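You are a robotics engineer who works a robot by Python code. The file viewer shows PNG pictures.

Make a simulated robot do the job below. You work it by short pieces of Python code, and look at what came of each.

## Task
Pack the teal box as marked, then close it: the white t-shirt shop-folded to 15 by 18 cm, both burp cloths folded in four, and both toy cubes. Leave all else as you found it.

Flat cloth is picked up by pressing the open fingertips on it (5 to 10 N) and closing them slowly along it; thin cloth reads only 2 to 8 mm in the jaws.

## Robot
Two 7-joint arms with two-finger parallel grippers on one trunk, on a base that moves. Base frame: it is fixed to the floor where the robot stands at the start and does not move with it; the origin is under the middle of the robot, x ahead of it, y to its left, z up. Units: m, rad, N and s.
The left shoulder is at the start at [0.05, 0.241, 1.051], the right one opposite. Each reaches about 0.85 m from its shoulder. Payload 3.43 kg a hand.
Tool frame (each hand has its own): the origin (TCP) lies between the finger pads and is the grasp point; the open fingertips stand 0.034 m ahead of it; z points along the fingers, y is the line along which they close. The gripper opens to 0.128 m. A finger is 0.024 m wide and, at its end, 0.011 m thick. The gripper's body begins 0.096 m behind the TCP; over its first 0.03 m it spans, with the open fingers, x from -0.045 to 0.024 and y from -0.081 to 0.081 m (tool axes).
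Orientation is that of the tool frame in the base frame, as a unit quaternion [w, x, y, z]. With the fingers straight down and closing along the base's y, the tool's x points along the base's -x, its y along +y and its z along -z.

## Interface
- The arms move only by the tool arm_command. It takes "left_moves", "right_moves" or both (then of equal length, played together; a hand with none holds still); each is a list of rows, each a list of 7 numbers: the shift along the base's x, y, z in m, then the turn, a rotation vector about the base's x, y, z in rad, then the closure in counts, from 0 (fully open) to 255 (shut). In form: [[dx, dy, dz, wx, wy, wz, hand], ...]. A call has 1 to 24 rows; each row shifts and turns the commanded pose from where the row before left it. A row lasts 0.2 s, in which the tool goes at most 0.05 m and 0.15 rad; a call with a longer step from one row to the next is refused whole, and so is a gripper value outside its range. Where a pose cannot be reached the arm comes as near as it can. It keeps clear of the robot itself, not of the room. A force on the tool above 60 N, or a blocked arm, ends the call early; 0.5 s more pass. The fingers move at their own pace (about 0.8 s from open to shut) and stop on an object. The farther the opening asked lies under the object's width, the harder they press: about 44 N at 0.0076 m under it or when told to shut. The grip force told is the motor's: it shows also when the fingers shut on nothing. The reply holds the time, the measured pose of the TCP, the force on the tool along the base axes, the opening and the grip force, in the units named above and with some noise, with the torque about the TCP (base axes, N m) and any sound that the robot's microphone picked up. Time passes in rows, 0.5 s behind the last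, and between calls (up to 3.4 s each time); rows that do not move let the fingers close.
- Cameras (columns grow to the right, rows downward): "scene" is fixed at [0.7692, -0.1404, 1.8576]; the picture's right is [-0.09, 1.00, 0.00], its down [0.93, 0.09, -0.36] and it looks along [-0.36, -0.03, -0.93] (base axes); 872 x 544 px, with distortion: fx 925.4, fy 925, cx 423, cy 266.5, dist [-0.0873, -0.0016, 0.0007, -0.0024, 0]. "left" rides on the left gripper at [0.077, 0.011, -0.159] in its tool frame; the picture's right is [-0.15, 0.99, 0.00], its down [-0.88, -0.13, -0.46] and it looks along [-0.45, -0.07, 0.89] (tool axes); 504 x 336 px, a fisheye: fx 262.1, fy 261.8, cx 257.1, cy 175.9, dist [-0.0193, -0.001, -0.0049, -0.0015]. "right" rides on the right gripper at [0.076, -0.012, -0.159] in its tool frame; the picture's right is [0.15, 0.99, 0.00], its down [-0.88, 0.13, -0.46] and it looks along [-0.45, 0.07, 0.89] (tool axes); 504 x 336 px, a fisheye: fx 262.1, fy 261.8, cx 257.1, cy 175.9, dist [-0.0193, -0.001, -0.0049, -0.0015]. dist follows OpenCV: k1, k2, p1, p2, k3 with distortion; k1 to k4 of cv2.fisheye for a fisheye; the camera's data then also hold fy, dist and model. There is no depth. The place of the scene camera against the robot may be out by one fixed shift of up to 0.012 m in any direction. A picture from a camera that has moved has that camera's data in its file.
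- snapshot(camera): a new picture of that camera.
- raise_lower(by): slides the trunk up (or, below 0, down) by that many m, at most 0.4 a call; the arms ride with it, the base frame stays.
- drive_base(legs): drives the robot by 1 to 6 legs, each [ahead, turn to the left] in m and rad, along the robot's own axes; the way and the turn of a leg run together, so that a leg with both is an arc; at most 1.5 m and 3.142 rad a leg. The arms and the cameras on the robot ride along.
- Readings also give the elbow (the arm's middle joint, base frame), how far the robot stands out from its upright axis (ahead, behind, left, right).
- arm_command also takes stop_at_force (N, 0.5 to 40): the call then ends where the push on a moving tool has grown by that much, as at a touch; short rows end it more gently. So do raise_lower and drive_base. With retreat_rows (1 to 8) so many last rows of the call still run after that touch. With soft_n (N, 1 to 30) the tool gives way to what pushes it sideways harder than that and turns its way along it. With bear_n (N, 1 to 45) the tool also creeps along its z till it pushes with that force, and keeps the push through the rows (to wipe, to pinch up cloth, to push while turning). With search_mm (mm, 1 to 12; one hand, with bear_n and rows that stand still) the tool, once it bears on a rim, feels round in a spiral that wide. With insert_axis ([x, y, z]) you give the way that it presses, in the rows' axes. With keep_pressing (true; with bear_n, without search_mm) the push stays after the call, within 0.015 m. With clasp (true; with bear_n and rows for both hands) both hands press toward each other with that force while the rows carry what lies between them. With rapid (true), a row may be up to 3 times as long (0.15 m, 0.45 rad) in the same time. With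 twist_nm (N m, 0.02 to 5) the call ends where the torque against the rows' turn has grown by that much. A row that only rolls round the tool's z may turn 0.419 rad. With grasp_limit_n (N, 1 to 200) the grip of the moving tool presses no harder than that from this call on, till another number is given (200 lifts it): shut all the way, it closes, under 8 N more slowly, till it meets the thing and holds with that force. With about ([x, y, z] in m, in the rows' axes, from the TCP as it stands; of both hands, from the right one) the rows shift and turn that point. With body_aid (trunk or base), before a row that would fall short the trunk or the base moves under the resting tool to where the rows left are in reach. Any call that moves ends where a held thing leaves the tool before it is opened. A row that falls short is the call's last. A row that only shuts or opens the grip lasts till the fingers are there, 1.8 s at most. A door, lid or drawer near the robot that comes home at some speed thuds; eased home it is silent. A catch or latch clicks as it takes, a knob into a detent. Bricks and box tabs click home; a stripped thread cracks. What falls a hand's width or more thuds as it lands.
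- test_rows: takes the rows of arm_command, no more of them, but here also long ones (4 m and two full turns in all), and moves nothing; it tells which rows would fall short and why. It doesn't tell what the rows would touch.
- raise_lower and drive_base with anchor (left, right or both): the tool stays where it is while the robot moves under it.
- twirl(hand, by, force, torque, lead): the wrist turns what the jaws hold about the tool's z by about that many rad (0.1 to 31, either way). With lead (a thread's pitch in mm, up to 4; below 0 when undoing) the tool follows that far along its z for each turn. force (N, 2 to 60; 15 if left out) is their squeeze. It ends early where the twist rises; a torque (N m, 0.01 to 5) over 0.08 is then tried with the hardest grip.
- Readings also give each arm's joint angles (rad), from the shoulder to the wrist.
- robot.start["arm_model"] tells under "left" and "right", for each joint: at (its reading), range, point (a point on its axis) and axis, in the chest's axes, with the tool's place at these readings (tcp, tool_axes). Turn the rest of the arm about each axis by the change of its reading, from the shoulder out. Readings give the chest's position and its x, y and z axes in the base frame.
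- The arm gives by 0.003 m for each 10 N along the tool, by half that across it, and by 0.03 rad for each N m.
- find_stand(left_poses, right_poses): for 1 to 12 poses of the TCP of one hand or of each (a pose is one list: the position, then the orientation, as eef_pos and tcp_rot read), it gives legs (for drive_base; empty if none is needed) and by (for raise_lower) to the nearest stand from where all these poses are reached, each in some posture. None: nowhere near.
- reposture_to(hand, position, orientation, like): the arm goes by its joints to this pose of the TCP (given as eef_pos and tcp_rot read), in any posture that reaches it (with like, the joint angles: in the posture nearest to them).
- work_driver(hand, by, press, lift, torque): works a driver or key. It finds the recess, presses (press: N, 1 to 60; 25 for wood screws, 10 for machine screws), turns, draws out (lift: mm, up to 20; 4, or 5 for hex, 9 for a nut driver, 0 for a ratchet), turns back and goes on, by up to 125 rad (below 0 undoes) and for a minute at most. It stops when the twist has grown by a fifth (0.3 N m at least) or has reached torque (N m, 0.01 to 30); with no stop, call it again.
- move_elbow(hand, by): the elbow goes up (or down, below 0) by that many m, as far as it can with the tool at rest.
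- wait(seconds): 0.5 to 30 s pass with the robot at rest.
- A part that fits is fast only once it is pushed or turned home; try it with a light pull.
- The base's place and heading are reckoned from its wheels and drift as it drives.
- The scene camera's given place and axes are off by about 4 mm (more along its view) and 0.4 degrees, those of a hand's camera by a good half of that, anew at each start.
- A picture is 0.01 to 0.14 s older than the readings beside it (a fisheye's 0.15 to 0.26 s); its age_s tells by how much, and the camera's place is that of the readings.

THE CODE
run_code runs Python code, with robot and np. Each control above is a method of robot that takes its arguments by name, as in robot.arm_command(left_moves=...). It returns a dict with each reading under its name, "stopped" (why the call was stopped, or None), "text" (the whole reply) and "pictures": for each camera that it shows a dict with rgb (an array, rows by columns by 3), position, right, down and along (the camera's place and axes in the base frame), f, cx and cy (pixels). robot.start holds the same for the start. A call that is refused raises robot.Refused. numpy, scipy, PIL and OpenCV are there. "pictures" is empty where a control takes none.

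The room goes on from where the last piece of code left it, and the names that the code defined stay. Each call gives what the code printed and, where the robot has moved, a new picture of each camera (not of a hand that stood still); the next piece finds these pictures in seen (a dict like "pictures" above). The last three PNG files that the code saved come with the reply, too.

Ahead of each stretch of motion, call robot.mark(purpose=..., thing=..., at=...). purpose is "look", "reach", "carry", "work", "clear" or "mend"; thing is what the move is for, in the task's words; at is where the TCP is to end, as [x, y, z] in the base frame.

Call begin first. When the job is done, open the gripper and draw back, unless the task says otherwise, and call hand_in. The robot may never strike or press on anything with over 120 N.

Request:
begin()

```text
The code runs in /workdir/runs/start0.
time_s: 0.0
left_eef_pos: [0.4743, 0.0071, 0.9667]
left_tcp_rot: [-0.001, 0.0, 1.0, 0.0]
left_ft_force: [0.0, 0.0, 0.0]
left_torque: [0.0, 0.0, 0.0]
left_width: 0.1281
left_grip_force: 0.1
left_joint angles: [1.854, 0.162, -1.482, 1.311, -1.33, 1.77, -1.955]
left_elbow: [0.346, 0.272, 1.139]
right_eef_pos: [0.3554, -0.3626, 0.9712]
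right_tcp_rot: [0.0, 0.0, 1.0, 0.0]
right_ft_force: [0.0, 0.0, 0.0]
right_torque: [0.0, 0.0, 0.0]
right_width: 0.1281
right_grip_force: 0.0
right_joint angles: [-0.131, 2.108, 0.356, 1.997, -1.005, 1.52, -2.597]
right_elbow: [0.09, -0.504, 1.212]
trunk travel left (down, up): [-0.222, 0.179]
robot x, y, heading: [-0.0007, -0.0031, -0.002]
stands out: [0.52, 0.28, 0.33, 0.58]
chest position: [-0.0, 0.0, 1.0509]
chest axes: [[1.0, 0.0, 0.0], [0.0, 1.0, 0.0], [0.0, 0.0, 1.0]]
at 0 s; pictures: scene, right, left
```

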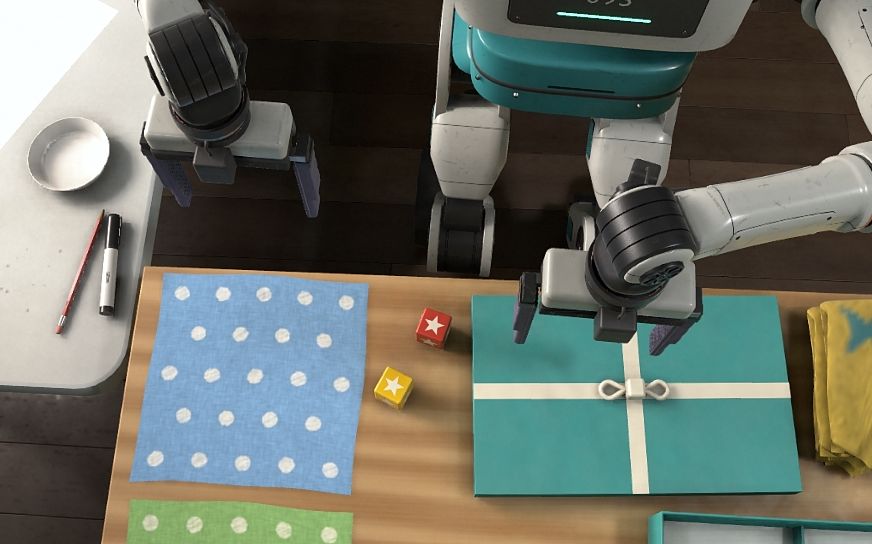

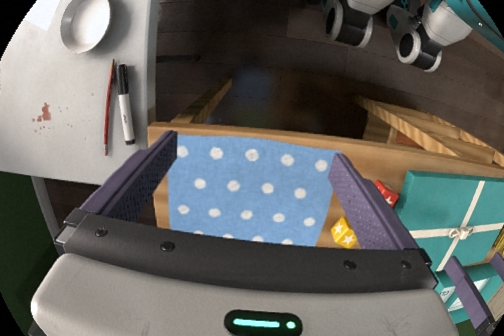

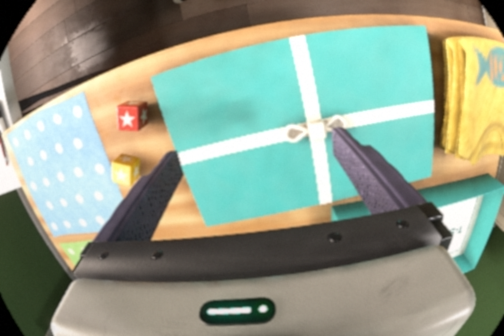

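```python
import numpy as np, cv2
from PIL import Image
s=robot.start
print(s.keys())
for k,v in s.items():
    if k not in('pictures','text'): print(k,v)
for c,p in s['pictures'].items():
    print(c,{k:v for k,v in p.items() if k!='rgb'})
    Image.fromarray(p['rgb']).resize((p['rgb'].shape[1]*2,p['rgb'].shape[0]*2),Image.LANCZOS).save(f'{c}0.png')
```

```text
dict_keys(['stopped', 'text', 'time_s', 'left_eef_pos', 'left_tcp_rot', 'left_ft_force', 'left_torque', 'left_width', 'left_grip_force', 'left_joint angles', 'left_elbow', 'right_eef_pos', 'right_tcp_rot', 'right_ft_force', 'right_torque', 'right_width', 'right_grip_force', 'right_joint angles', 'right_elbow', 'trunk travel left (down, up)', 'robot x, y, heading', 'stands out', 'chest position', 'chest axes', 'pictures', 'arm_model'])
stopped None
time_s 0.0
left_eef_pos [0.4743, 0.0071, 0.9667]
left_tcp_rot [-0.001, 0.0, 1.0, 0.0]
left_ft_force [0.0, 0.0, 0.0]
left_torque [0.0, 0.0, 0.0]
left_width 0.1281
left_grip_force 0.1
left_joint angles [1.854, 0.162, -1.482, 1.311, -1.33, 1.77, -1.955]
left_elbow [0.346, 0.272, 1.139]
right_eef_pos [0.3554, -0.3626, 0.9712]
right_tcp_rot [0.0, 0.0, 1.0, 0.0]
right_ft_force [0.0, 0.0, 0.0]
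right_torque [0.0, 0.0, 0.0]
right_width 0.1281
right_grip_force 0.0
right_joint angles [-0.131, 2.108, 0.356, 1.997, -1.005, 1.52, -2.597]
right_elbow [0.09, -0.504, 1.212]
trunk travel left (down, up) [-0.222, 0.179]
robot x, y, heading [-0.0007, -0.0031, -0.002]
stands out [0.52, 0.28, 0.33, 0.58]
chest position [-0.0, 0.0, 1.0509]
chest axes [[1.0, 0.0, 0.0], [0.0, 1.0, 0.0], [0.0, 0.0, 1.0]]
arm_model {'left': {'at': [1.85389, 0.16214, -1.48178, 1.31109, -1.32977, 1.76907, -1.95529], 'range': [[-1.15192, 2.96706], [-0.40143, 2.56563], [-2.56563, 2.56563], [0.03491, 2.51327], [-2.86234, 2.86234], [-2.00713, 2.00713], [-3.00197, 3.00197]], 'point': [[0.05, 0.1768, 0.0], [0.05, 0.2412, 0.0], [0.1381, 0.2562, 0.0256], [0.3463, 0.2715, 0.0881], [0.3994, 0.1925, 0.1116], [0.4746, 0.0071, 0.1517], [0.4745, 0.0071, 0.0967]], 'axis': [[0.0, -1.0, 0.0], [-0.2794, 0.0, 0.9602], [-0.9476, -0.1614, -0.2757], [0.2921, -0.0876, -0.9524], [-0.3686, 0.9086, -0.1966], [0.9267, 0.3757, -0.0009], [0.001, 0.0001, 1.0]], 'slides': [False, False, False, False, False, False, False], 'tcp': [0.4743, 0.0071, -0.0843], 'tool_axes': [[-1.0, -0.0007, 0.001], [-0.0007, 1.0, 0.0], [-0.001, -0.0001, -1.0]]}, 'right': {'at': [-0.13055, 2.10818, 0.35587, 1.99718, -1.00566, 1.51983, -2.59722], 'range': [[-1.15192, 2.96706], [-0.40143, 2.56563], [-2.56563, 2.56563], [0.03491, 2.51327], [-2.86234, 2.86234], [-2.00713, 2.00713], [-3.00197, 3.00197]], 'point': [[0.05, -0.1767, 0.0], [0.05, -0.2411, 0.0], [0.0562, -0.321, 0.0472], [0.09, -0.5039, 0.1608], [0.1812, -0.4684, 0.1666], [0.3555, -0.3628, 0.1563], [0.3555, -0.3627, 0.1013]], 'axis': [[0.0, -1.0, 0.0], [-0.9915, 0.0, 0.1301], [0.0666, -0.8591, 0.5075], [-0.2407, 0.4798, 0.8437], [0.8541, 0.5176, -0.0507], [-0.5183, 0.8552, 0.0005], [-0.0001, 0.0005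, -1.0]], 'slides': [False, False, False, False, False, False, False], 'tcp': [0.3554, -0.3626, -0.0797], 'tool_axes': [[-1.0, -0.0005, 0.0001], [-0.0005, 1.0, 0.0005], [-0.0001, 0.0005, -1.0]]}}
scene {'position': array([ 0.7692, -0.1404,  1.8576]), 'right': array([-0.0918,  0.9958,  0.    ]), 'down': array([ 0.9274,  0.0855, -0.3642]), 'along': array([-0.3626, -0.0334, -0.9313]), 'f': 925.4, 'cx': 423.0, 'cy': 266.5, 'fy': 925.0, 'dist': array([-0.0873, -0.0016,  0.0007, -0.0024,  0.    ]), 'model': 'radial', 'age_s': 0.094}
right {'position': array([ 0.2799, -0.3748,  1.1306]), 'right': array([-1.471e-01,  9.892e-01,  9.000e-04]), 'down': array([0.8808, 0.1306, 0.455 ]), 'along': array([ 0.45  ,  0.0676, -0.8904]), 'f': 262.1, 'cx': 257.1, 'cy': 175.9, 'fy': 261.8, 'dist': array([-0.0193, -0.001 , -0.0049, -0.0015]), 'model': 'fisheye', 'age_s': 0.18}
left {'position': array([0.3981, 0.0184, 1.1265]), 'right': array([ 1.454e-01,  9.894e-01, -1.000e-04]), 'down': array([ 0.8815, -0.1294,  0.4542]), 'along': array([ 0.4494, -0.0662, -0.8909]), 'f': 262.1, 'cx': 257.1, 'cy': 175.9, 'fy': 261.8, 'dist': array([-0.0193, -0.001 , -0.0049, -0.0015]), 'model': 'fisheye', 'age_s': 0.199}
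at 0 s; pictures: scene0.png, right0.png, left0.png
```

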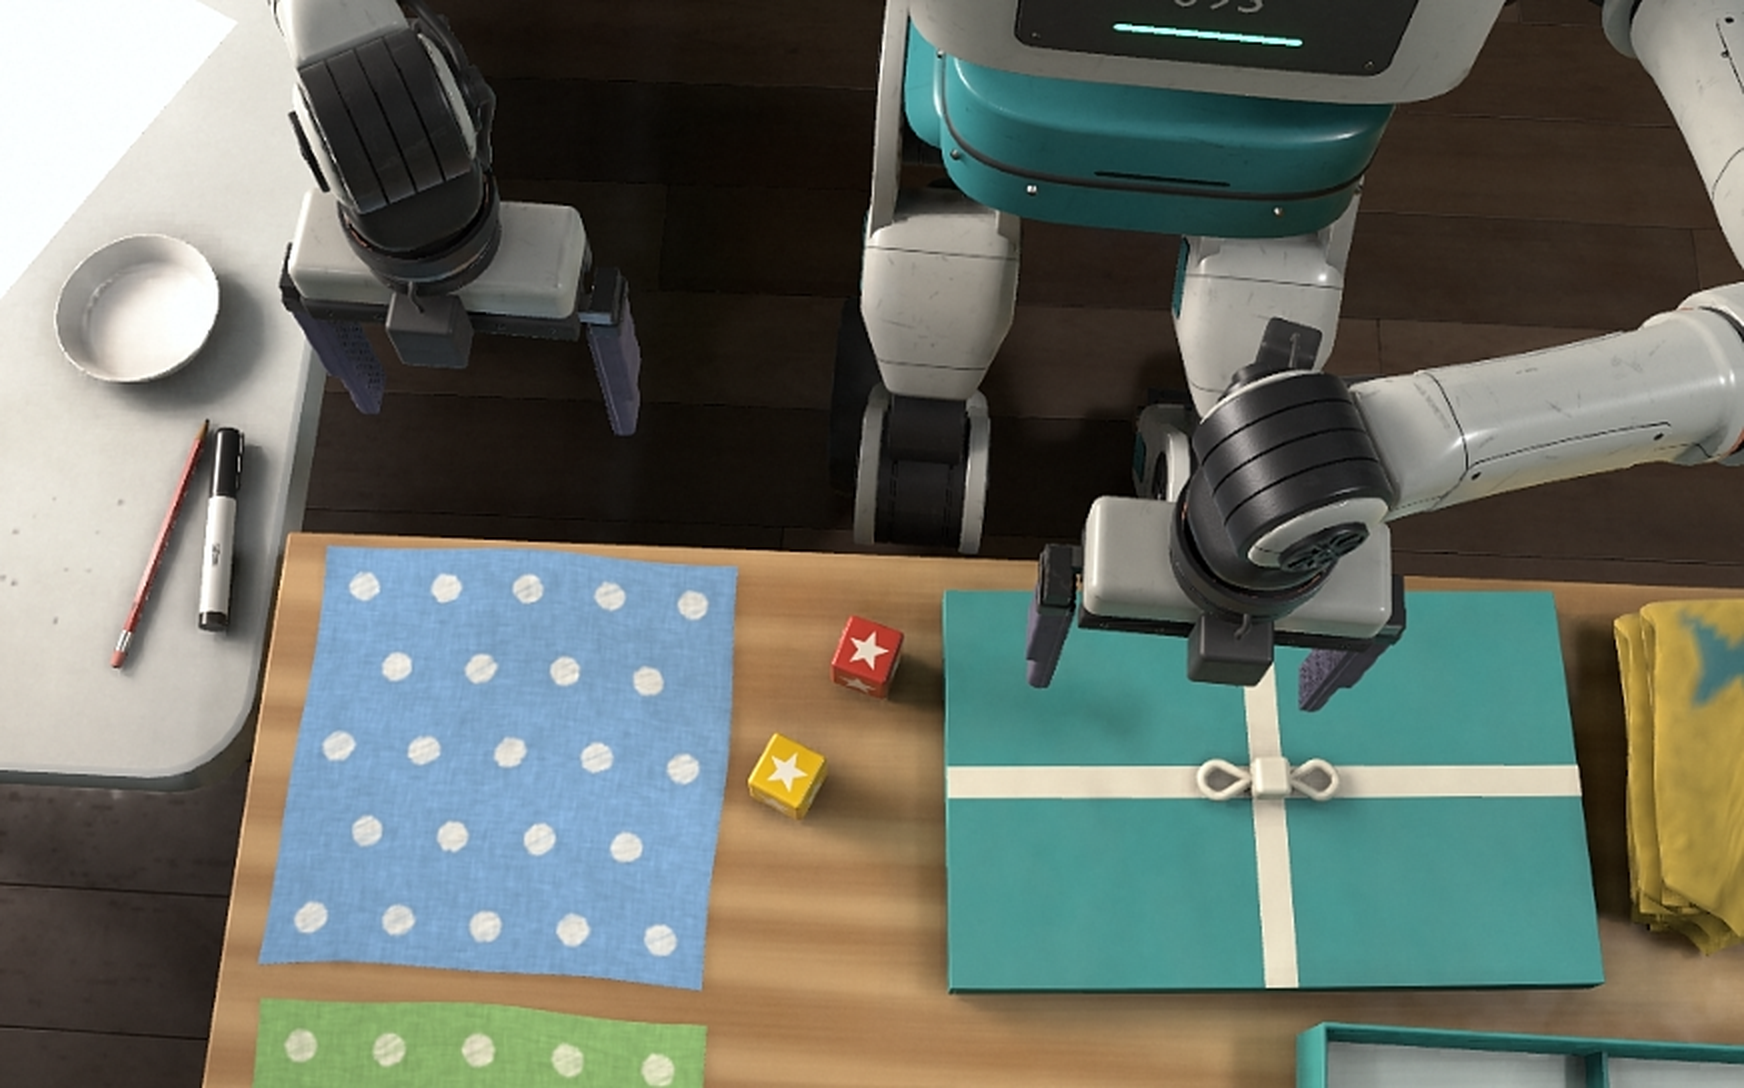

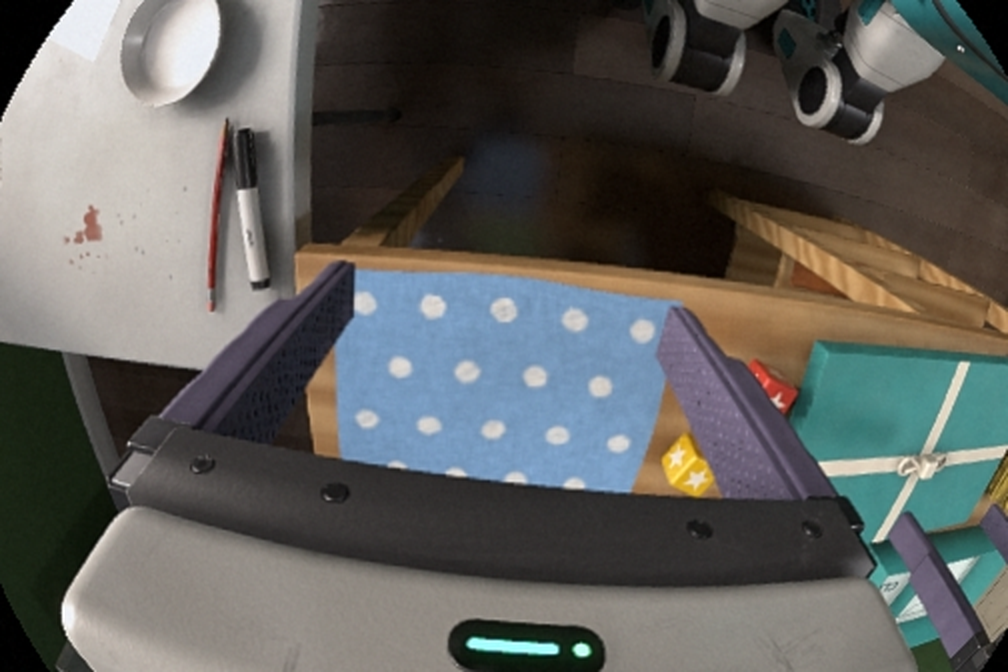

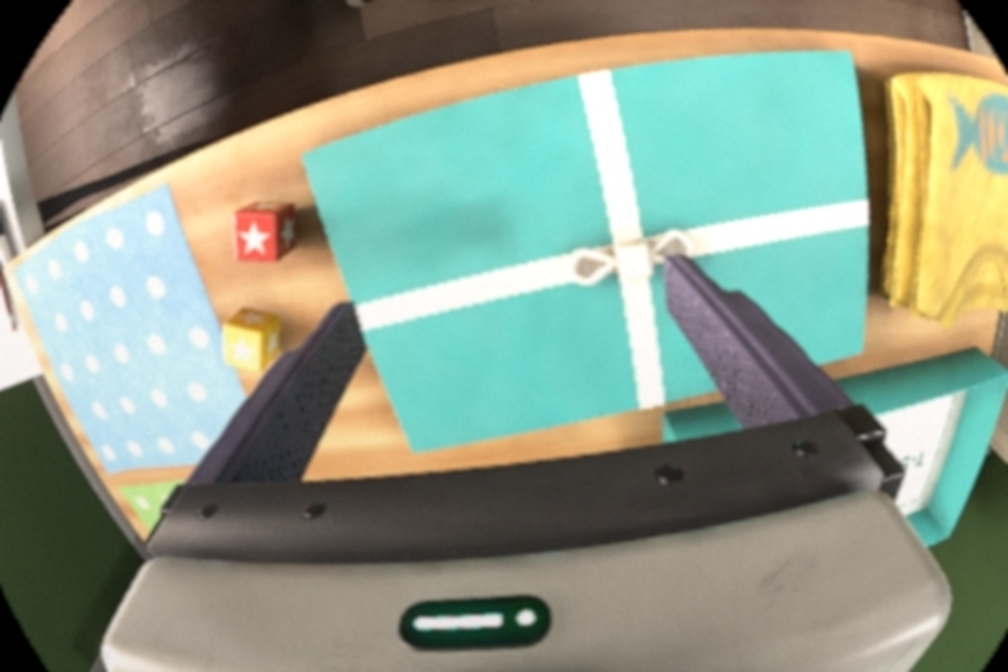

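```python
from scipy.spatial.transform import Rotation as Rot
def KD(p):
    return np.array([[p['f'],0,p['cx']],[0,p['fy'],p['cy']],[0,0,1.]]), np.array(p['dist'],float)
def camR(p):
    R=np.array([p['right'],p['down'],p['along']],float).T
    u,_,vt=np.linalg.svd(R); return u@vt
def ray(p,uv):
    K,D=KD(p); uv=np.array(uv,float).reshape(-1,1,2)
    if p['model']=='fisheye':
        x=(uv[:,0,0]-K[0,2])/K[0,0]; y=(uv[:,0,1]-K[1,2])/K[1,1]
        td=np.hypot(x,y); t=td.copy()
        for _ in range(20):
            f=t*(1+D[0]*t**2+D[1]*t**4+D[2]*t**6+D[3]*t**8)-td
            df=1+3*D[0]*t**2+5*D[1]*t**4+7*D[2]*t**6+9*D[3]*t**8
            t-=f/df
        s_=np.sin(t)/np.maximum(td,1e-9)
        d=np.stack([x*s_,y*s_,np.cos(t)],1)
    else:
        n=cv2.undistortPoints(uv,K,D).reshape(-1,2); d=np.c_[n,np.ones(len(n))]
        d/=np.linalg.norm(d,axis=1)[:,None]
    return d@camR(p).T
def onz(p,uv,z):
    d=ray(p,uv); o=np.array(p['position']); t=(z-o[2])/d[:,2]
    return o+d*t[:,None]
def proj(p,P):
    K,D=KD(p); P=np.array(P,float).reshape(-1,3)
    c=(P-np.array(p['position']))@camR(p)
    if p['model']=='fisheye':
        r=np.hypot(c[:,0],c[:,1]); t=np.arctan2(r,c[:,2]); t=np.minimum(t,1.4)
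        td=t*(1+D[0]*t**2+D[1]*t**4+D[2]*t**6+D[3]*t**8)
        s_=td/np.maximum(r,1e-9)
        return np.stack([K[0,0]*c[:,0]*s_+K[0,2],K[1,1]*c[:,1]*s_+K[1,2]],1)
    x=c[:,0]/c[:,2]; y=c[:,1]/c[:,2]; r2=np.minimum(x*x+y*y,1.0)
    k=1+D[0]*r2+D[1]*r2**2+D[4]*r2**3
    xd=x*k+2*D[2]*x*y+D[3]*(r2+2*x*x); yd=y*k+D[2]*(r2+2*y*y)+2*D[3]*x*y
    return np.stack([K[0,0]*xd+K[0,2],K[1,1]*yd+K[1,2]],1)
def tri(obs):
    A=np.zeros((3,3));b=np.zeros(3);L=[]
    for p,uv in obs:
        d=ray(p,uv)[0];o=np.array(p['position']);M=np.eye(3)-np.outer(d,d);A+=M;b+=M@o;L.append((M,o))
    X=np.linalg.solve(A,b)
    return X,[round(float(np.linalg.norm(M@(X-o))),4) for M,o in L]
np.set_printoptions(precision=4,suppress=True,linewidth=160)
P0=s['pictures']; S0,R0,L0=P0['scene'],P0['right'],P0['left']
h=lambda a,b:(a/2-.25,b/2-.25)
print('dot',tri([(S0,h(693,605)),(R0,h(642,331)),(L0,h(155,223))]))
print('dot',tri([(S0,h(527,588)),(R0,h(504,309))]))
print('dot',tri([(S0,h(683,769)),(R0,h(619,443)),(L0,h(198,338))]))
print('tablecorner',tri([(S0,h(288,534)),(R0,h(297,252))]))
print('red',tri([(S0,h(869,650)),(L0,h(254,239))]))
print('yel',tri([(S0,h(787,771)),(L0,h(241,349)),(R0,h(697,480))]))
print('lid',tri([(S0,h(944,591)),(L0,h(303,156)),(R0,h(820,341))]))
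print('lid',tri([(S0,h(1553,592)),(L0,h(853,52))]))
print('lid',tri([(S0,h(1603,982)),(L0,h(863,352))]))
print('lid',tri([(S0,h(950,988)),(L0,h(413,452))]))
print('knot',tri([(S0,h(1272,775)),(L0,h(634,262))]))
print('box',tri([(S0,h(1324,1024)),(L0,h(664,414))]))
def ortho(p,z,x0,x1,y0,y1,res=0.001,grid=0.05,name=None):
    # image: up=+x, left=+y (as seen by the robot)
    xs=np.arange(x1,x0,-res); ys=np.arange(y1,y0,-res)
    X,Y=np.meshgrid(xs,ys,indexing='ij')
    uv=proj(p,np.stack([X.ravel(),Y.ravel(),np.full(X.size,z)],1)).astype(np.float32)
    im=cv2.remap(p['rgb'],uv[:,0].reshape(X.shape),uv[:,1].reshape(X.shape),cv2.INTER_CUBIC)
    im=np.ascontiguousarray(im)
    if grid:
        ov=im.copy()
        for gx in np.arange(np.ceil(x0/grid)*grid,x1,grid):
            r=int(round((x1-gx)/res)); cv2.line(ov,(0,r),(im.shape[1],r),(255,0,255),1)
        for gy in np.arange(np.ceil(y0/grid)*grid,y1,grid):
            c=int(round((y1-gy)/res)); cv2.line(ov,(c,0),(c,im.shape[0]),(255,0,255),1)
        im=cv2.addWeighted(im,0.7,ov,0.3,0)
        for gx in np.arange(np.ceil(x0/grid)*grid,x1,grid):
            r=int(round((x1-gx)/res)); cv2.putText(im,f'{gx:.2f}',(2,r-2),0,0.4,(255,0,0),1)
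        for gy in np.arange(np.ceil(y0/grid)*grid,y1,grid):
            c=int(round((y1-gy)/res)); cv2.putText(im,f'{gy:.2f}',(c+2,12),0,0.4,(255,0,0),1)
    if name: Image.fromarray(im).save(name)
    return im
```

```text
dot (array([ 0.4148, -0.2634,  0.7991]), [0.0042, 0.0024, 0.0035])
dot (array([ 0.4127, -0.3643,  0.8082]), [0.0024, 0.0024])
dot (array([ 0.5144, -0.2567,  0.7993]), [0.0034, 0.0018, 0.0025])
tablecorner (array([ 0.3913, -0.5149,  0.8026]), [0.0053, 0.0053])
red (array([ 0.4424, -0.1562,  0.8308]), [0.0021, 0.0021])
yel (array([ 0.518 , -0.1949,  0.8328]), [0.0026, 0.0031, 0.0025])
lid (array([ 0.3976, -0.1168,  0.8112]), [0.0041, 0.0041, 0.0017])
lid (array([0.365 , 0.2499, 0.8175]), [0.0026, 0.0026])
lid (array([0.5951, 0.2713, 0.8149]), [0.0014, 0.0014])
lid (array([ 0.628 , -0.0947,  0.8149]), [0.001, 0.001])
knot (array([0.4959, 0.076 , 0.8362]), [0.0012, 0.0012])
box (array([0.629 , 0.1069, 0.8066]), [0.008, 0.008])
at 0 s; pictures: none, as the robot has not moved
```

```python
ortho(S0,0.80,0.2,0.75,-0.7,0.5,0.001,name='a.png')
ortho(L0,0.80,0.2,1.0,-0.7,0.8,0.0015,name='b.png')
ortho(R0,0.80,0.0,1.0,-1.0,0.8,0.0015,name='c.png')
```

```text
at 0 s; pictures: a.png, b.png, c.png
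```

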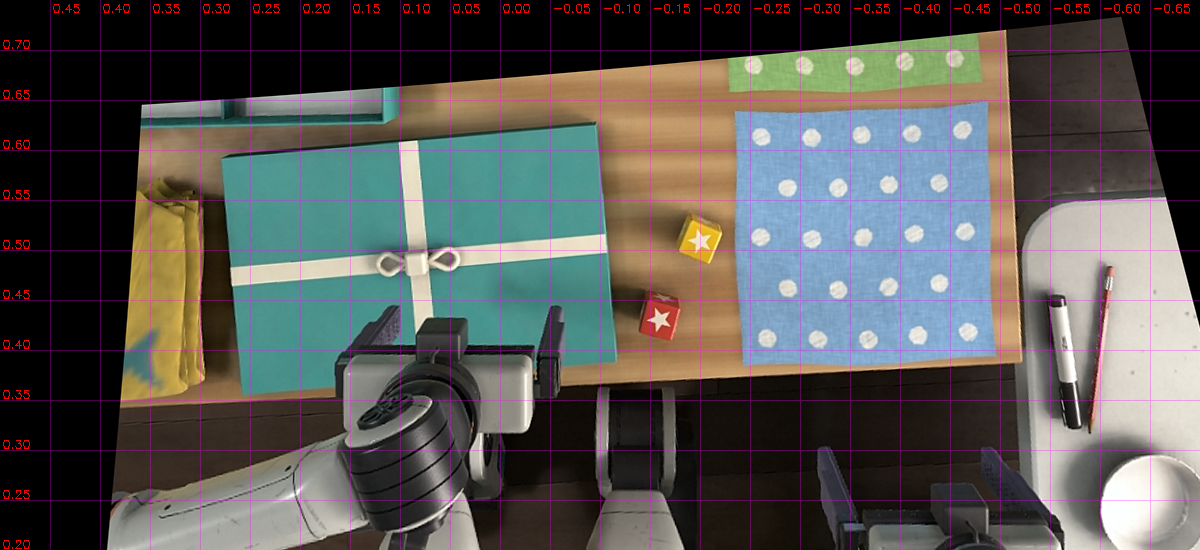

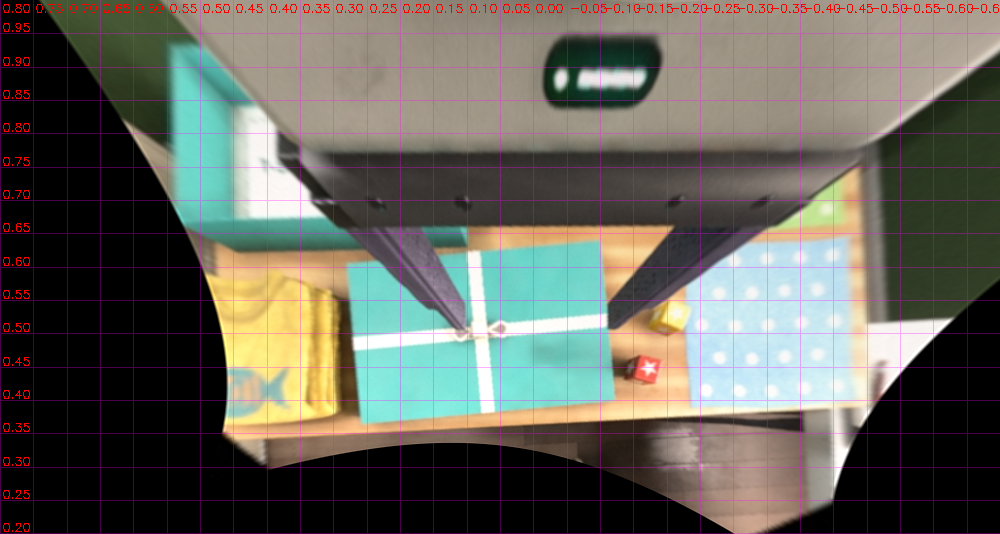

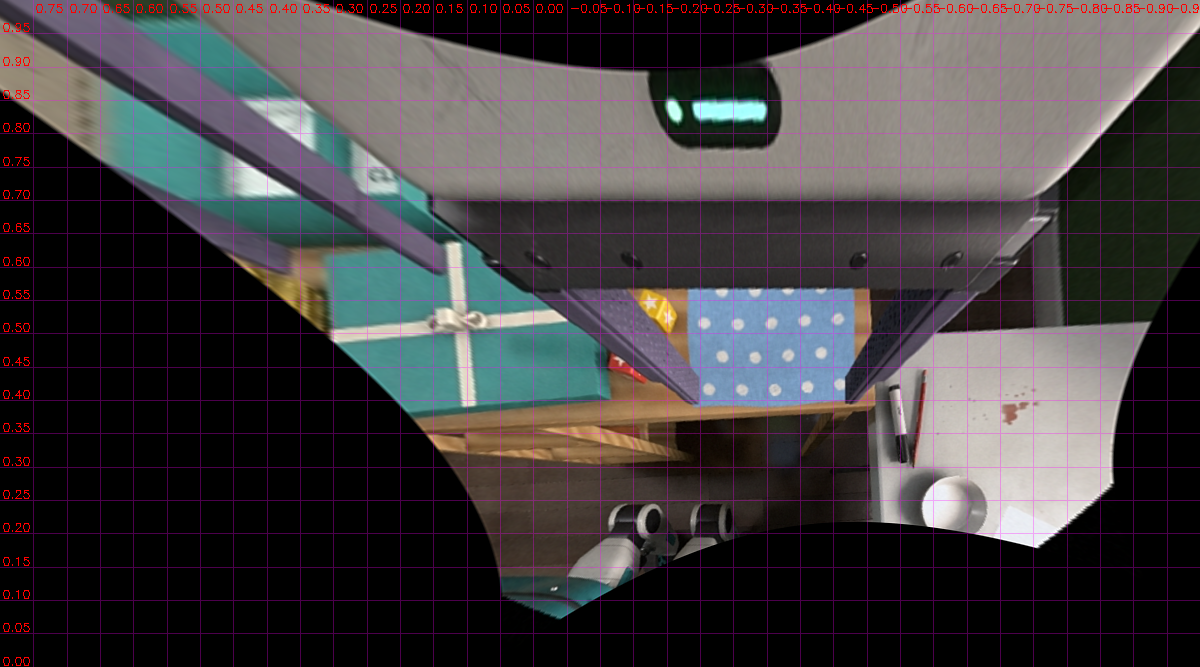

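```python
from scipy.spatial.transform import Slerp
ST=dict(s)
def q2R(q): return Rot.from_quat([q[1],q[2],q[3],q[0]])
def R2q(R):
    q=R.as_quat(); return [float(q[3]),float(q[0]),float(q[1]),float(q[2])]
RD=q2R([0,0,1,0])
def ori(yaw=0,pitch=0,roll=0):
    # degrees; pitch>0: fingers toward +x (before yaw); roll>0: fingers toward +y (before yaw)
    return Rot.from_euler('z',yaw,degrees=True)*Rot.from_euler('y',-pitch,degrees=True)*Rot.from_euler('x',roll,degrees=True)*RD
GR={'left':0,'right':0}
def upd(r,show=True):
    for k,v in r.items():
        if k!='pictures': ST[k]=v
    if show:
        print('t',r.get('time_s'),'stopped:',r.get('stopped'))
        for hd in('left','right'):
            if show is True or hd in show:
                if hd+'_eef_pos' in r: print(' ',hd,r[hd+'_eef_pos'],r[hd+'_tcp_rot'],'F',r[hd+'_ft_force'],'w',r[hd+'_width'],'g',r[hd+'_grip_force'])
    return r
def pose(hd): return np.array(ST[hd+'_eef_pos'],float),q2R(ST[hd+'_tcp_rot'])
def mkrows(p0,Ra,g0,wps,step=0.045,astep=0.14):
    # wps: list of (pos|None, Rot|None, grip|None[, n])
    rows=[];p=np.array(p0,float);R=Ra;g=g0
    for w in wps:
        p1=p if w[0] is None else np.array(w[0],float); R1=R if w[1] is None else w[1]; g1=g if w[2] is None else w[2]
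        rv=(R1*R.inv()).as_rotvec(); d=p1-p
        n=max(1,int(np.ceil(np.linalg.norm(d)/step-1e-6)),int(np.ceil(np.linalg.norm(rv)/astep-1e-6)))
        if len(w)>3: n=max(n,w[3])
        for i in range(n):
            rows.append([float(v) for v in np.r_[d/n,rv/n]]+[int(round(g+(g1-g)*(i+1)/n))])
        p,R,g=p1,R1,g1
    return rows
def rows_for(hd,wps,**k):
    p,R=pose(hd); return mkrows(p,R,GR[hd],wps,**k)
def send(L=None,R=None,show=None,**kw):
    if L and R:
        n=max(len(L),len(R))
        L=L+[[0]*6+[L[-1][6]]]*(n-len(L)); R=R+[[0]*6+[R[-1][6]]]*(n-len(R))
    n=len(L or R); r=None
    for i in range(0,n,24):
        a={}
        if L: a['left_moves']=L[i:i+24]
        if R: a['right_moves']=R[i:i+24]
        r=robot.arm_command(**a,**kw)
        if L: GR['left']=a['left_moves'][-1][6]
        if R: GR['right']=a['right_moves'][-1][6]
        upd(r,show if show is not None else [x for x,y in(('left',L),('right',R)) if y])
        if r['stopped']: break
    return r
def go(hd,wps,step=0.045,astep=0.14,**kw):
    rows=rows_for(hd,wps,step=step,astep=astep)
    return send(L=rows,**kw) if hd=='left' else send(R=rows,**kw)
def test(hd,wps):
    rows=rows_for(hd,wps,step=9,astep=9)
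    r=robot.test_rows(**{hd+'_moves':rows}); print(r['text'] if isinstance(r,dict) else r); return r
def big(p,name,k=2,box=None):
    im=Image.fromarray(p['rgb'])
    if box: im=im.crop(box)
    im.resize((im.width*k,im.height*k),Image.LANCZOS).save(name)
w=[([0.54,0.12,1.17],ori(0,15),0)]
test('left',w)
```

```text
every row is in reach
at 0 s; pictures: scene
```

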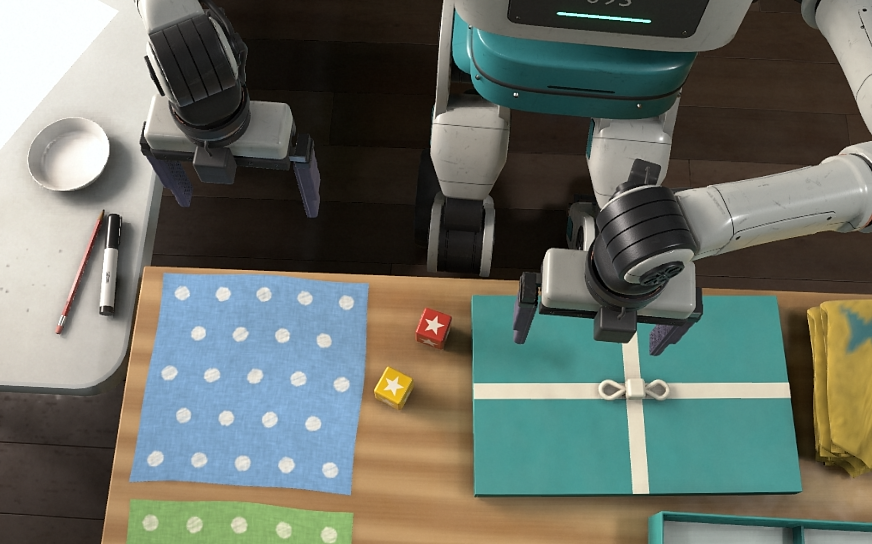

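```python
w=[([0.58,0.2,1.13],ori(0,15),0)]
robot.mark(purpose='look',thing='teal box and white t-shirt',at=w[0][0])
r=go('left',w)
L1=robot.snapshot(camera='left')['pictures']['left']
big(L1,'a.png',3)
ortho(L1,0.80,0.35,1.3,-0.6,1.0,0.0012,name='b.png')
```

```text
t 2.0 stopped: None
  left [0.5804, 0.201, 1.1301] [0.131, -0.001, 0.991, -0.001] F [-1.1, -1.1, 0.1] w 0.1281 g 0.1
at 2 s; pictures: scene, left, a.png, b.png
```

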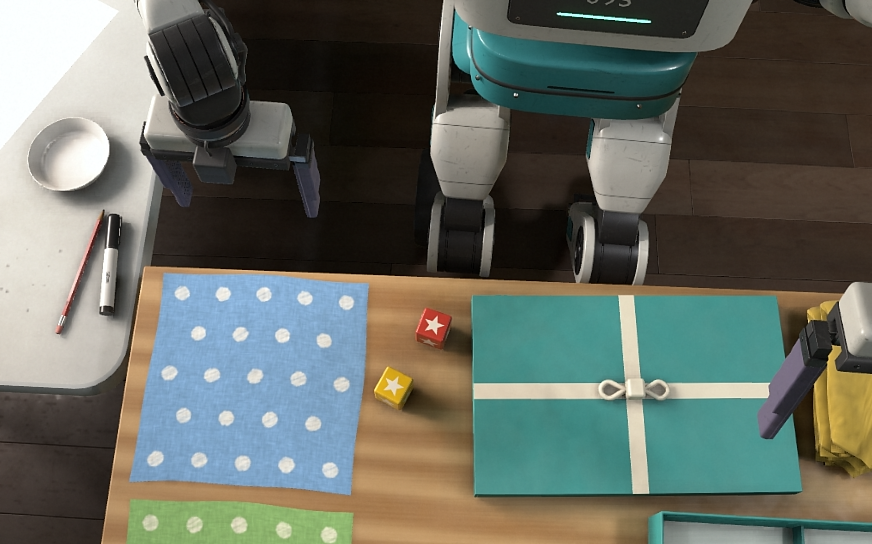

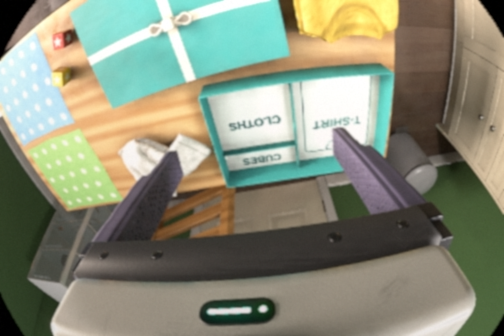

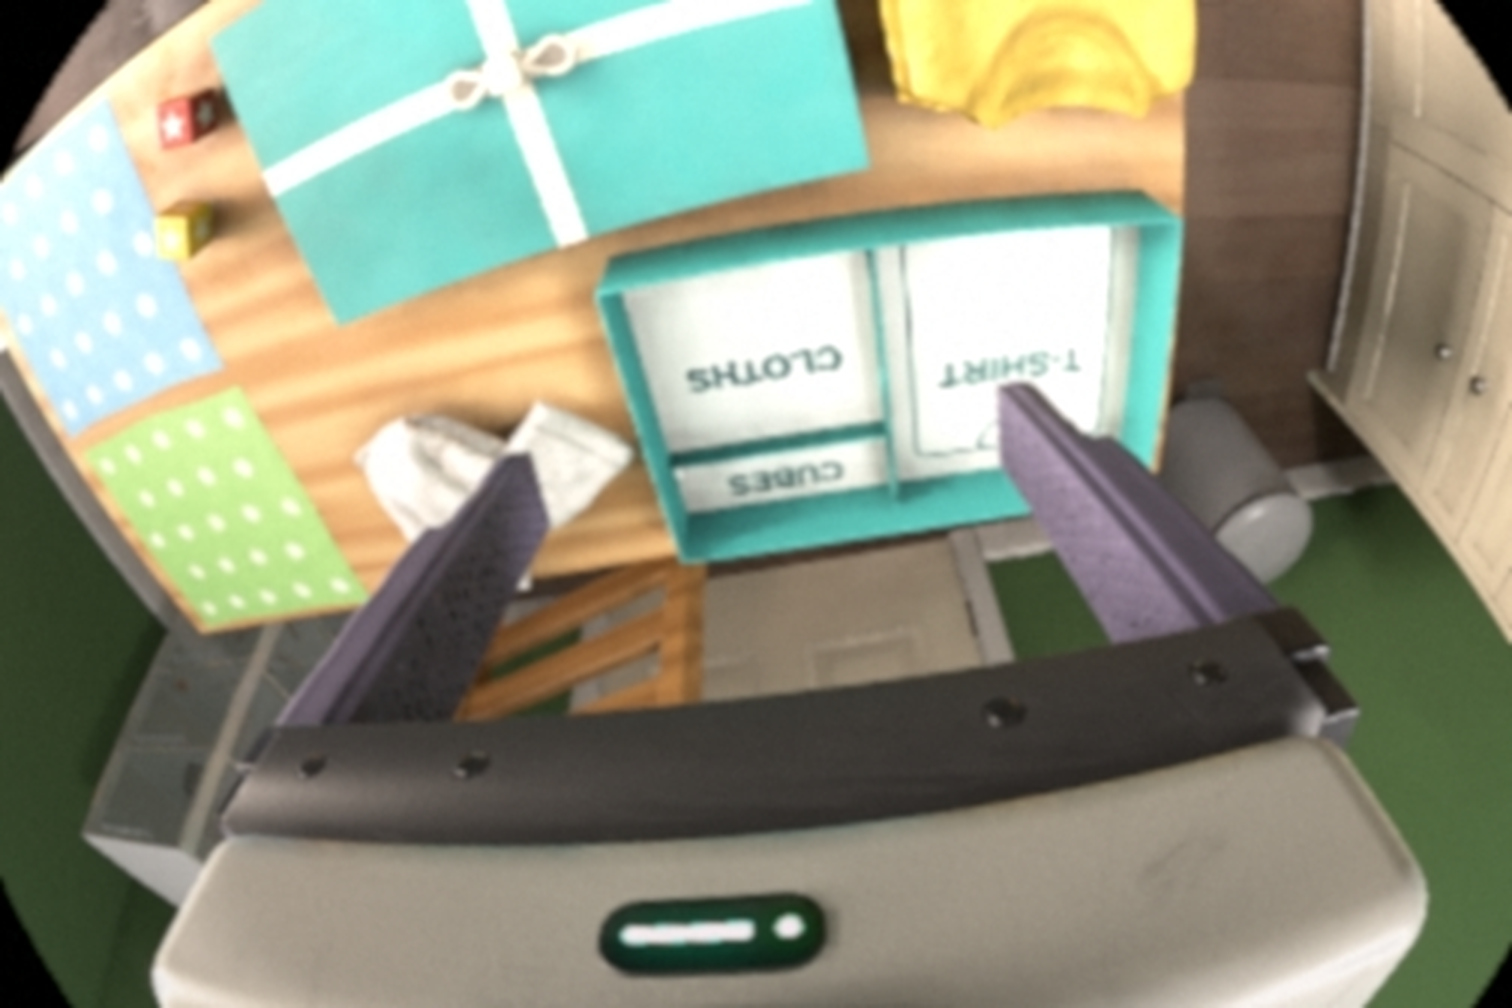

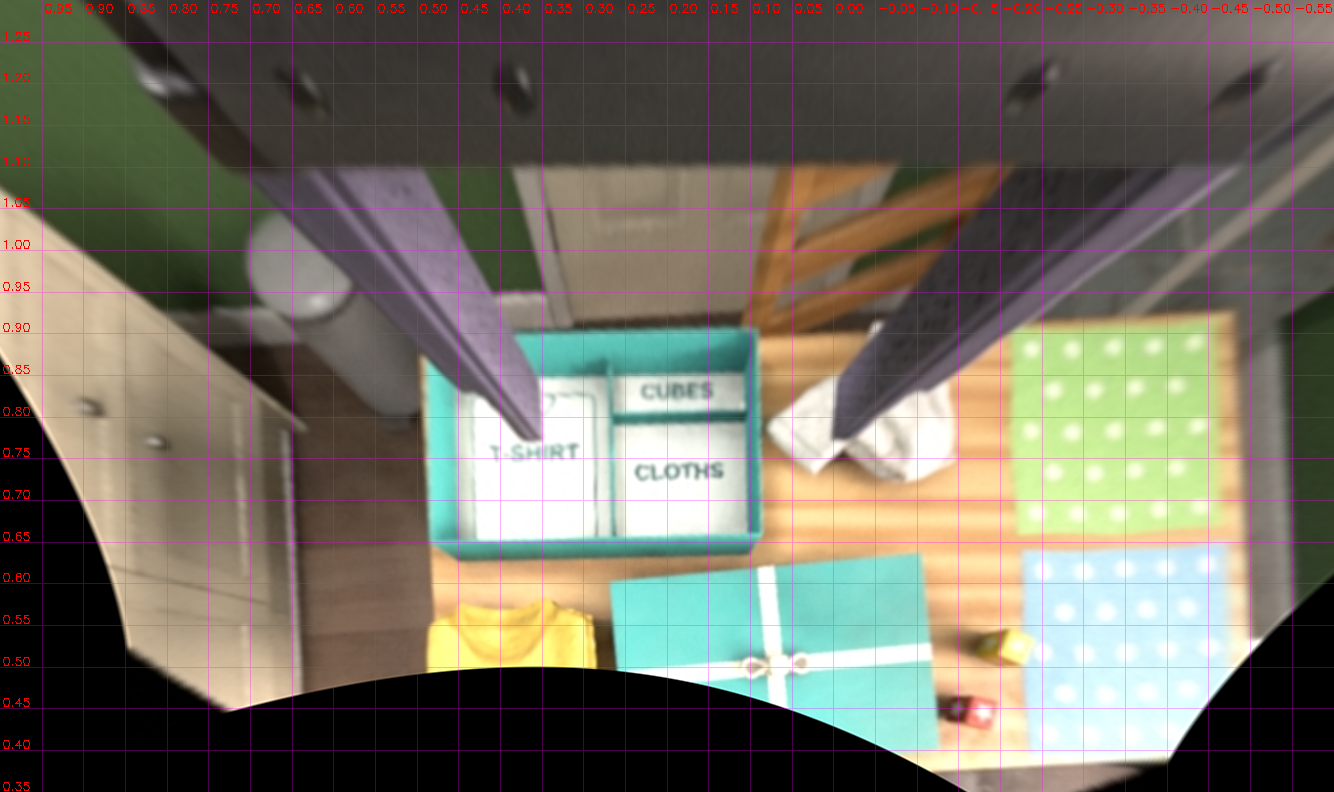

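```python
S1=seen['scene']
t3=lambda a,b:(a/3-1/3,b/3-1/3)
print('rim near right',tri([(S0,h(1324,1024)),(L1,t3(597,292))]))
print('bottom near right',onz(L1,t3(610,258),0.80), onz(S0,h(1298,1040),0.80))
print('rim near left',tri([(L0,h(1004,368)),(L1,t3(1180,220))]))
print('bottom near left',tri([(L0,h(978,348)),(L1,t3(1143,190))]))
print('lid',tri([(S0,h(950,988)),(L1,t3(338,324))]),tri([(S0,h(1603,982)),(L1,t3(868,166))]))
print('lid',tri([(S0,h(944,591)),(L1,t3(211,38))]))
print('green',tri([(S0,h(707,1025)),(L1,t3(238,386))]),tri([(S0,h(261,998)),(L1,t3(86,450))]))
print('blue',tri([(S0,h(702,990)),(L1,t3(222,368))]),tri([(S0,h(260,962)),(L1,t3(72,437))]))
for z in (0.85,0.86,0.87): print(z,onz(L1,[t3(597,292),t3(1180,220),t3(684,562),t3(1160,470)],z))
# robot body
print('wheelR',onz(S0,h(920,545),0.06),onz(R0,h(700,92),0.06))
print('wheelL',onz(S1,(610,280),0.06),onz(R0,h(850,140),0.06))
for z in (0.6,0.7,0.8,0.9): print('belly',z,onz(S0,[h(1160,228),h(1200,90)],z))
print('side foot',onz(R0,[h(400,117),h(312,117)],0.0))
print('table legs on floor',onz(R0,[h(460,160),h(715,195)],0.0))
big(R0,'a.png',4,(130,0,504,200))
```

```text
rim near right (array([0.635 , 0.103 , 0.8555]), [0.0003, 0.0003])
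bottom near right [[0.6361 0.1021 0.8   ]] [[0.6378 0.1021 0.8   ]]
rim near left (array([0.6335, 0.4632, 0.8349]), [0.0024, 0.0024])
bottom near left (array([0.6273, 0.4531, 0.7978]), [0.0009, 0.0009])
lid (array([ 0.6287, -0.0949,  0.8153]), [0.0013, 0.0013]) (array([0.5952, 0.2669, 0.8248]), [0.002, 0.002])
lid (array([ 0.3991, -0.1153,  0.8153]), [0.0042, 0.0042])
green (array([ 0.6598, -0.2279,  0.7947]), [0.0024, 0.0024]) (array([ 0.6715, -0.4841,  0.7847]), [0.005, 0.005])
blue (array([ 0.6404, -0.2332,  0.796 ]), [0.0017, 0.0017]) (array([ 0.6512, -0.4877,  0.7891]), [0.0042, 0.0042])
0.85 [[0.6371 0.1014 0.85  ]
 [0.6298 0.4537 0.85  ]
 [0.8575 0.1065 0.85  ]
 [0.8276 0.4679 0.85  ]]
0.86 [[0.633  0.104  0.86  ]
 [0.6258 0.4478 0.86  ]
 [0.848  0.1091 0.86  ]
 [0.8188 0.4617 0.86  ]]
0.87 [[0.6289 0.1067 0.87  ]
 [0.6219 0.442  0.87  ]
 [0.8386 0.1116 0.87  ]
 [0.8101 0.4555 0.87  ]]
wheelR [[ 0.075  -0.1275  0.06  ]] [[ 0.1712 -0.0056  0.06  ]]
wheelL [[0.0635 0.186  0.06  ]] [[0.1614 0.3923 0.06  ]]
belly 0.6 [[ 0.0003  0.0361  0.6   ]
 [-0.1331  0.0657  0.6   ]]
belly 0.7 [[ 0.0615  0.022   0.7   ]
 [-0.0613  0.0493  0.7   ]]
belly 0.8 [[0.1226 0.008  0.8   ]
 [0.0104 0.0329 0.8   ]]
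belly 0.9 [[ 0.1837 -0.006   0.9   ]
 [ 0.0822  0.0165  0.9   ]]
side foot [[ 0.3309 -0.6127  0.    ]
 [ 0.3414 -0.8152  0.    ]]
table legs on floor [[ 0.4123 -0.4721  0.    ]
 [ 0.3879  0.1015  0.    ]]
at 2 s; pictures: a.png
```

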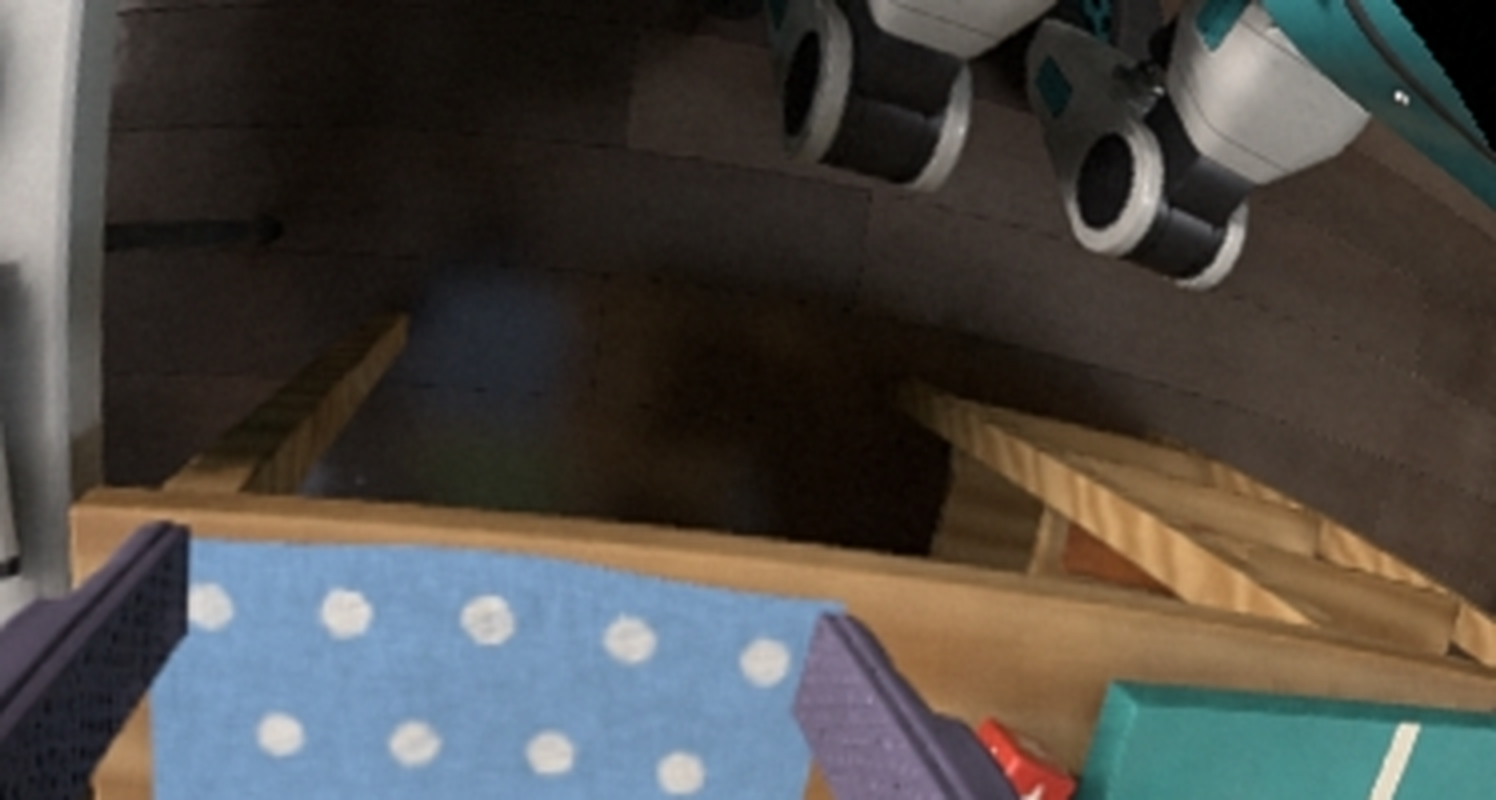

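```python
q4=lambda a,b:(130+a/4-.375,b/4-.375)
print('kneeR in',tri([(S0,h(968,550)),(R0,q4(925,190))]))
print('kneeR out',tri([(S0,h(870,546)),(R0,q4(808,162))]))
print('kneeL in',tri([(S1,(581,280)),(R0,q4(1105,254))]))
print('screw',tri([(S0,h(1032,190)),(R0,q4(1400,97))]))
AM=s['arm_model']
def fk(hd,q,full=False):
    m=AM[hd]; R=np.eye(3); t=np.zeros(3); pts=[]
    for i in range(7):
        a=np.array(m['axis'][i]); a=a/np.linalg.norm(a); p=np.array(m['point'][i])
        pts.append(R@p+t)
        Ri=Rot.from_rotvec(a*(q[i]-m['at'][i])).as_matrix()
        t=t+R@(p-Ri@p); R=R@Ri
    P=R@np.array(m['tcp'])+t; Rt=R@np.array(m['tool_axes']).T
    return (P,Rt,np.array(pts)) if full else (P,Rt)
from scipy.optimize import least_squares
def ik(hd,P,R,base=(0,0,0,1.051),q0=None,w=0.002):
    Rb=Rot.from_euler('z',base[2]).as_matrix()
    Pc=Rb.T@(np.array(P)-np.array([base[0],base[1],base[3]])); Rc=Rb.T@R.as_matrix()
    rg=np.array(AM[hd]['range']); lo,hi=rg[:,0]+0.03,rg[:,1]-0.03
    q0=np.clip(np.array(q0 if q0 is not None else AM[hd]['at']),lo+1e-3,hi-1e-3)
    def f(q):
        p,Rt=fk(hd,q); return np.r_[p-Pc,0.2*Rot.from_matrix(Rt@Rc.T).as_rotvec(),w*(q-q0)]
    r=least_squares(f,q0,bounds=(lo,hi),max_nfev=60)
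    return r.x,float(np.linalg.norm(r.fun[:6]))
for hd in('left','right'):
    pts=np.array(AM[hd]['point']); print(np.linalg.norm(pts[3]-pts[1]),np.linalg.norm(pts[5]-pts[3]),np.linalg.norm(np.array(AM[hd]['tcp'])-pts[5]))
print(fk('left',ST['left_joint angles'])[0]+ST['chest position'],ST['left_eef_pos'],ST['stands out'],ST['chest position'])
```

```text
kneeR in (array([ 0.2015, -0.0874,  0.3915]), [0.0027, 0.0027])
kneeR out (array([ 0.2013, -0.172 ,  0.3756]), [0.0006, 0.0006])
kneeL in (array([0.2005, 0.0753, 0.3943]), [0.0013, 0.0013])
screw (array([ 0.1384, -0.0815,  0.8508]), [0.0039, 0.0039])
0.31060165807670764 0.3006878946682091 0.23600019067788908
0.31067745331774566 0.30069870302347496 0.2360001059321796
[0.5802 0.2009 1.1298] [0.5804, 0.201, 1.1301] [0.6, 0.28, 0.4, 0.58] [0.0, -0.0, 1.0503]
at 2 s; pictures: none, as the robot has not moved
```

```python
ZT=0.798
print('blue',onz(S1,[h(738,567),h(328,546),h(260,962),h(702,990)],0.80))
print('green',onz(S1,[h(707,1025),h(261,998)],0.80),onz(L1,[t3(366,602),t3(200,624)],0.80))
print('edge',onz(S1,[h(288,534),h(900,557),h(1700,586),h(203,1085)],0.80))
def test2(wl,wr,stand=None):
    def tf(ws):
        if stand is None: return ws
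        b=ST['robot x, y, heading']
        Rb=Rot.from_euler('z',b[2]-stand[2]); 
        return [(Rb.apply(np.array(w[0])-[stand[0],stand[1],0])+[b[0],b[1],0],Rb*w[1],w[2]) for w in ws]
    a={}
    if wl: a['left_moves']=rows_for('left',tf(wl),step=9,astep=9)
    if wr: a['right_moves']=rows_for('right',tf(wr),step=9,astep=9)
    print(robot.test_rows(**a)['text'])
for st in [(0.08,-0.24,0.03),(0.11,-0.24,0.03)]:
  for sep in (0.17,):
    yl,yr=-0.366+sep/2,-0.366-sep/2
    wl=[([0.42,yl+.05,0.95],ori(),200),([0.39,yl,0.832],ori(),200),([0.39,yl,0.832],ori(),255),([0.52,yl,0.93],ori(),255),([0.645,yl,0.84],ori(),255)]
    wr=[([0.42,yr-.03,0.95],ori(),200),([0.395,yr,0.832],ori(),200),([0.395,yr,0.832],ori(),255),([0.52,yr,0.93],ori(),255),([0.65,yr,0.84],ori(),255)]
    print(st,sep); test2(wl,wr,st)
```

```text
blue [[ 0.3853 -0.2422  0.8   ]
 [ 0.3948 -0.4951  0.8   ]
 [ 0.6486 -0.4861  0.8   ]
 [ 0.6393 -0.2338  0.8   ]]
green [[ 0.6583 -0.2287  0.8   ]
 [ 0.6685 -0.4816  0.8   ]] [[ 0.9068 -0.2203  0.8   ]
 [ 0.9118 -0.4682  0.8   ]]
edge [[ 0.3893 -0.5215  0.8   ]
 [ 0.3697 -0.1444  0.8   ]
 [ 0.3434  0.3526  0.8   ]
 [ 0.7193 -0.505   0.8   ]]
(0.08, -0.24, 0.03) 0.17
right hand would fall short: row 5 (row 5: joint 1, 2 at its end (1 is at the shoulder); short by 0.021 m and 0.0 rad; another posture of the arm reaches the last pose; with body_aid the robot looks for a place from which the rows are in reach)
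(0.11, -0.24, 0.03) 0.17
every row is in reach
at 2 s; pictures: scene
```

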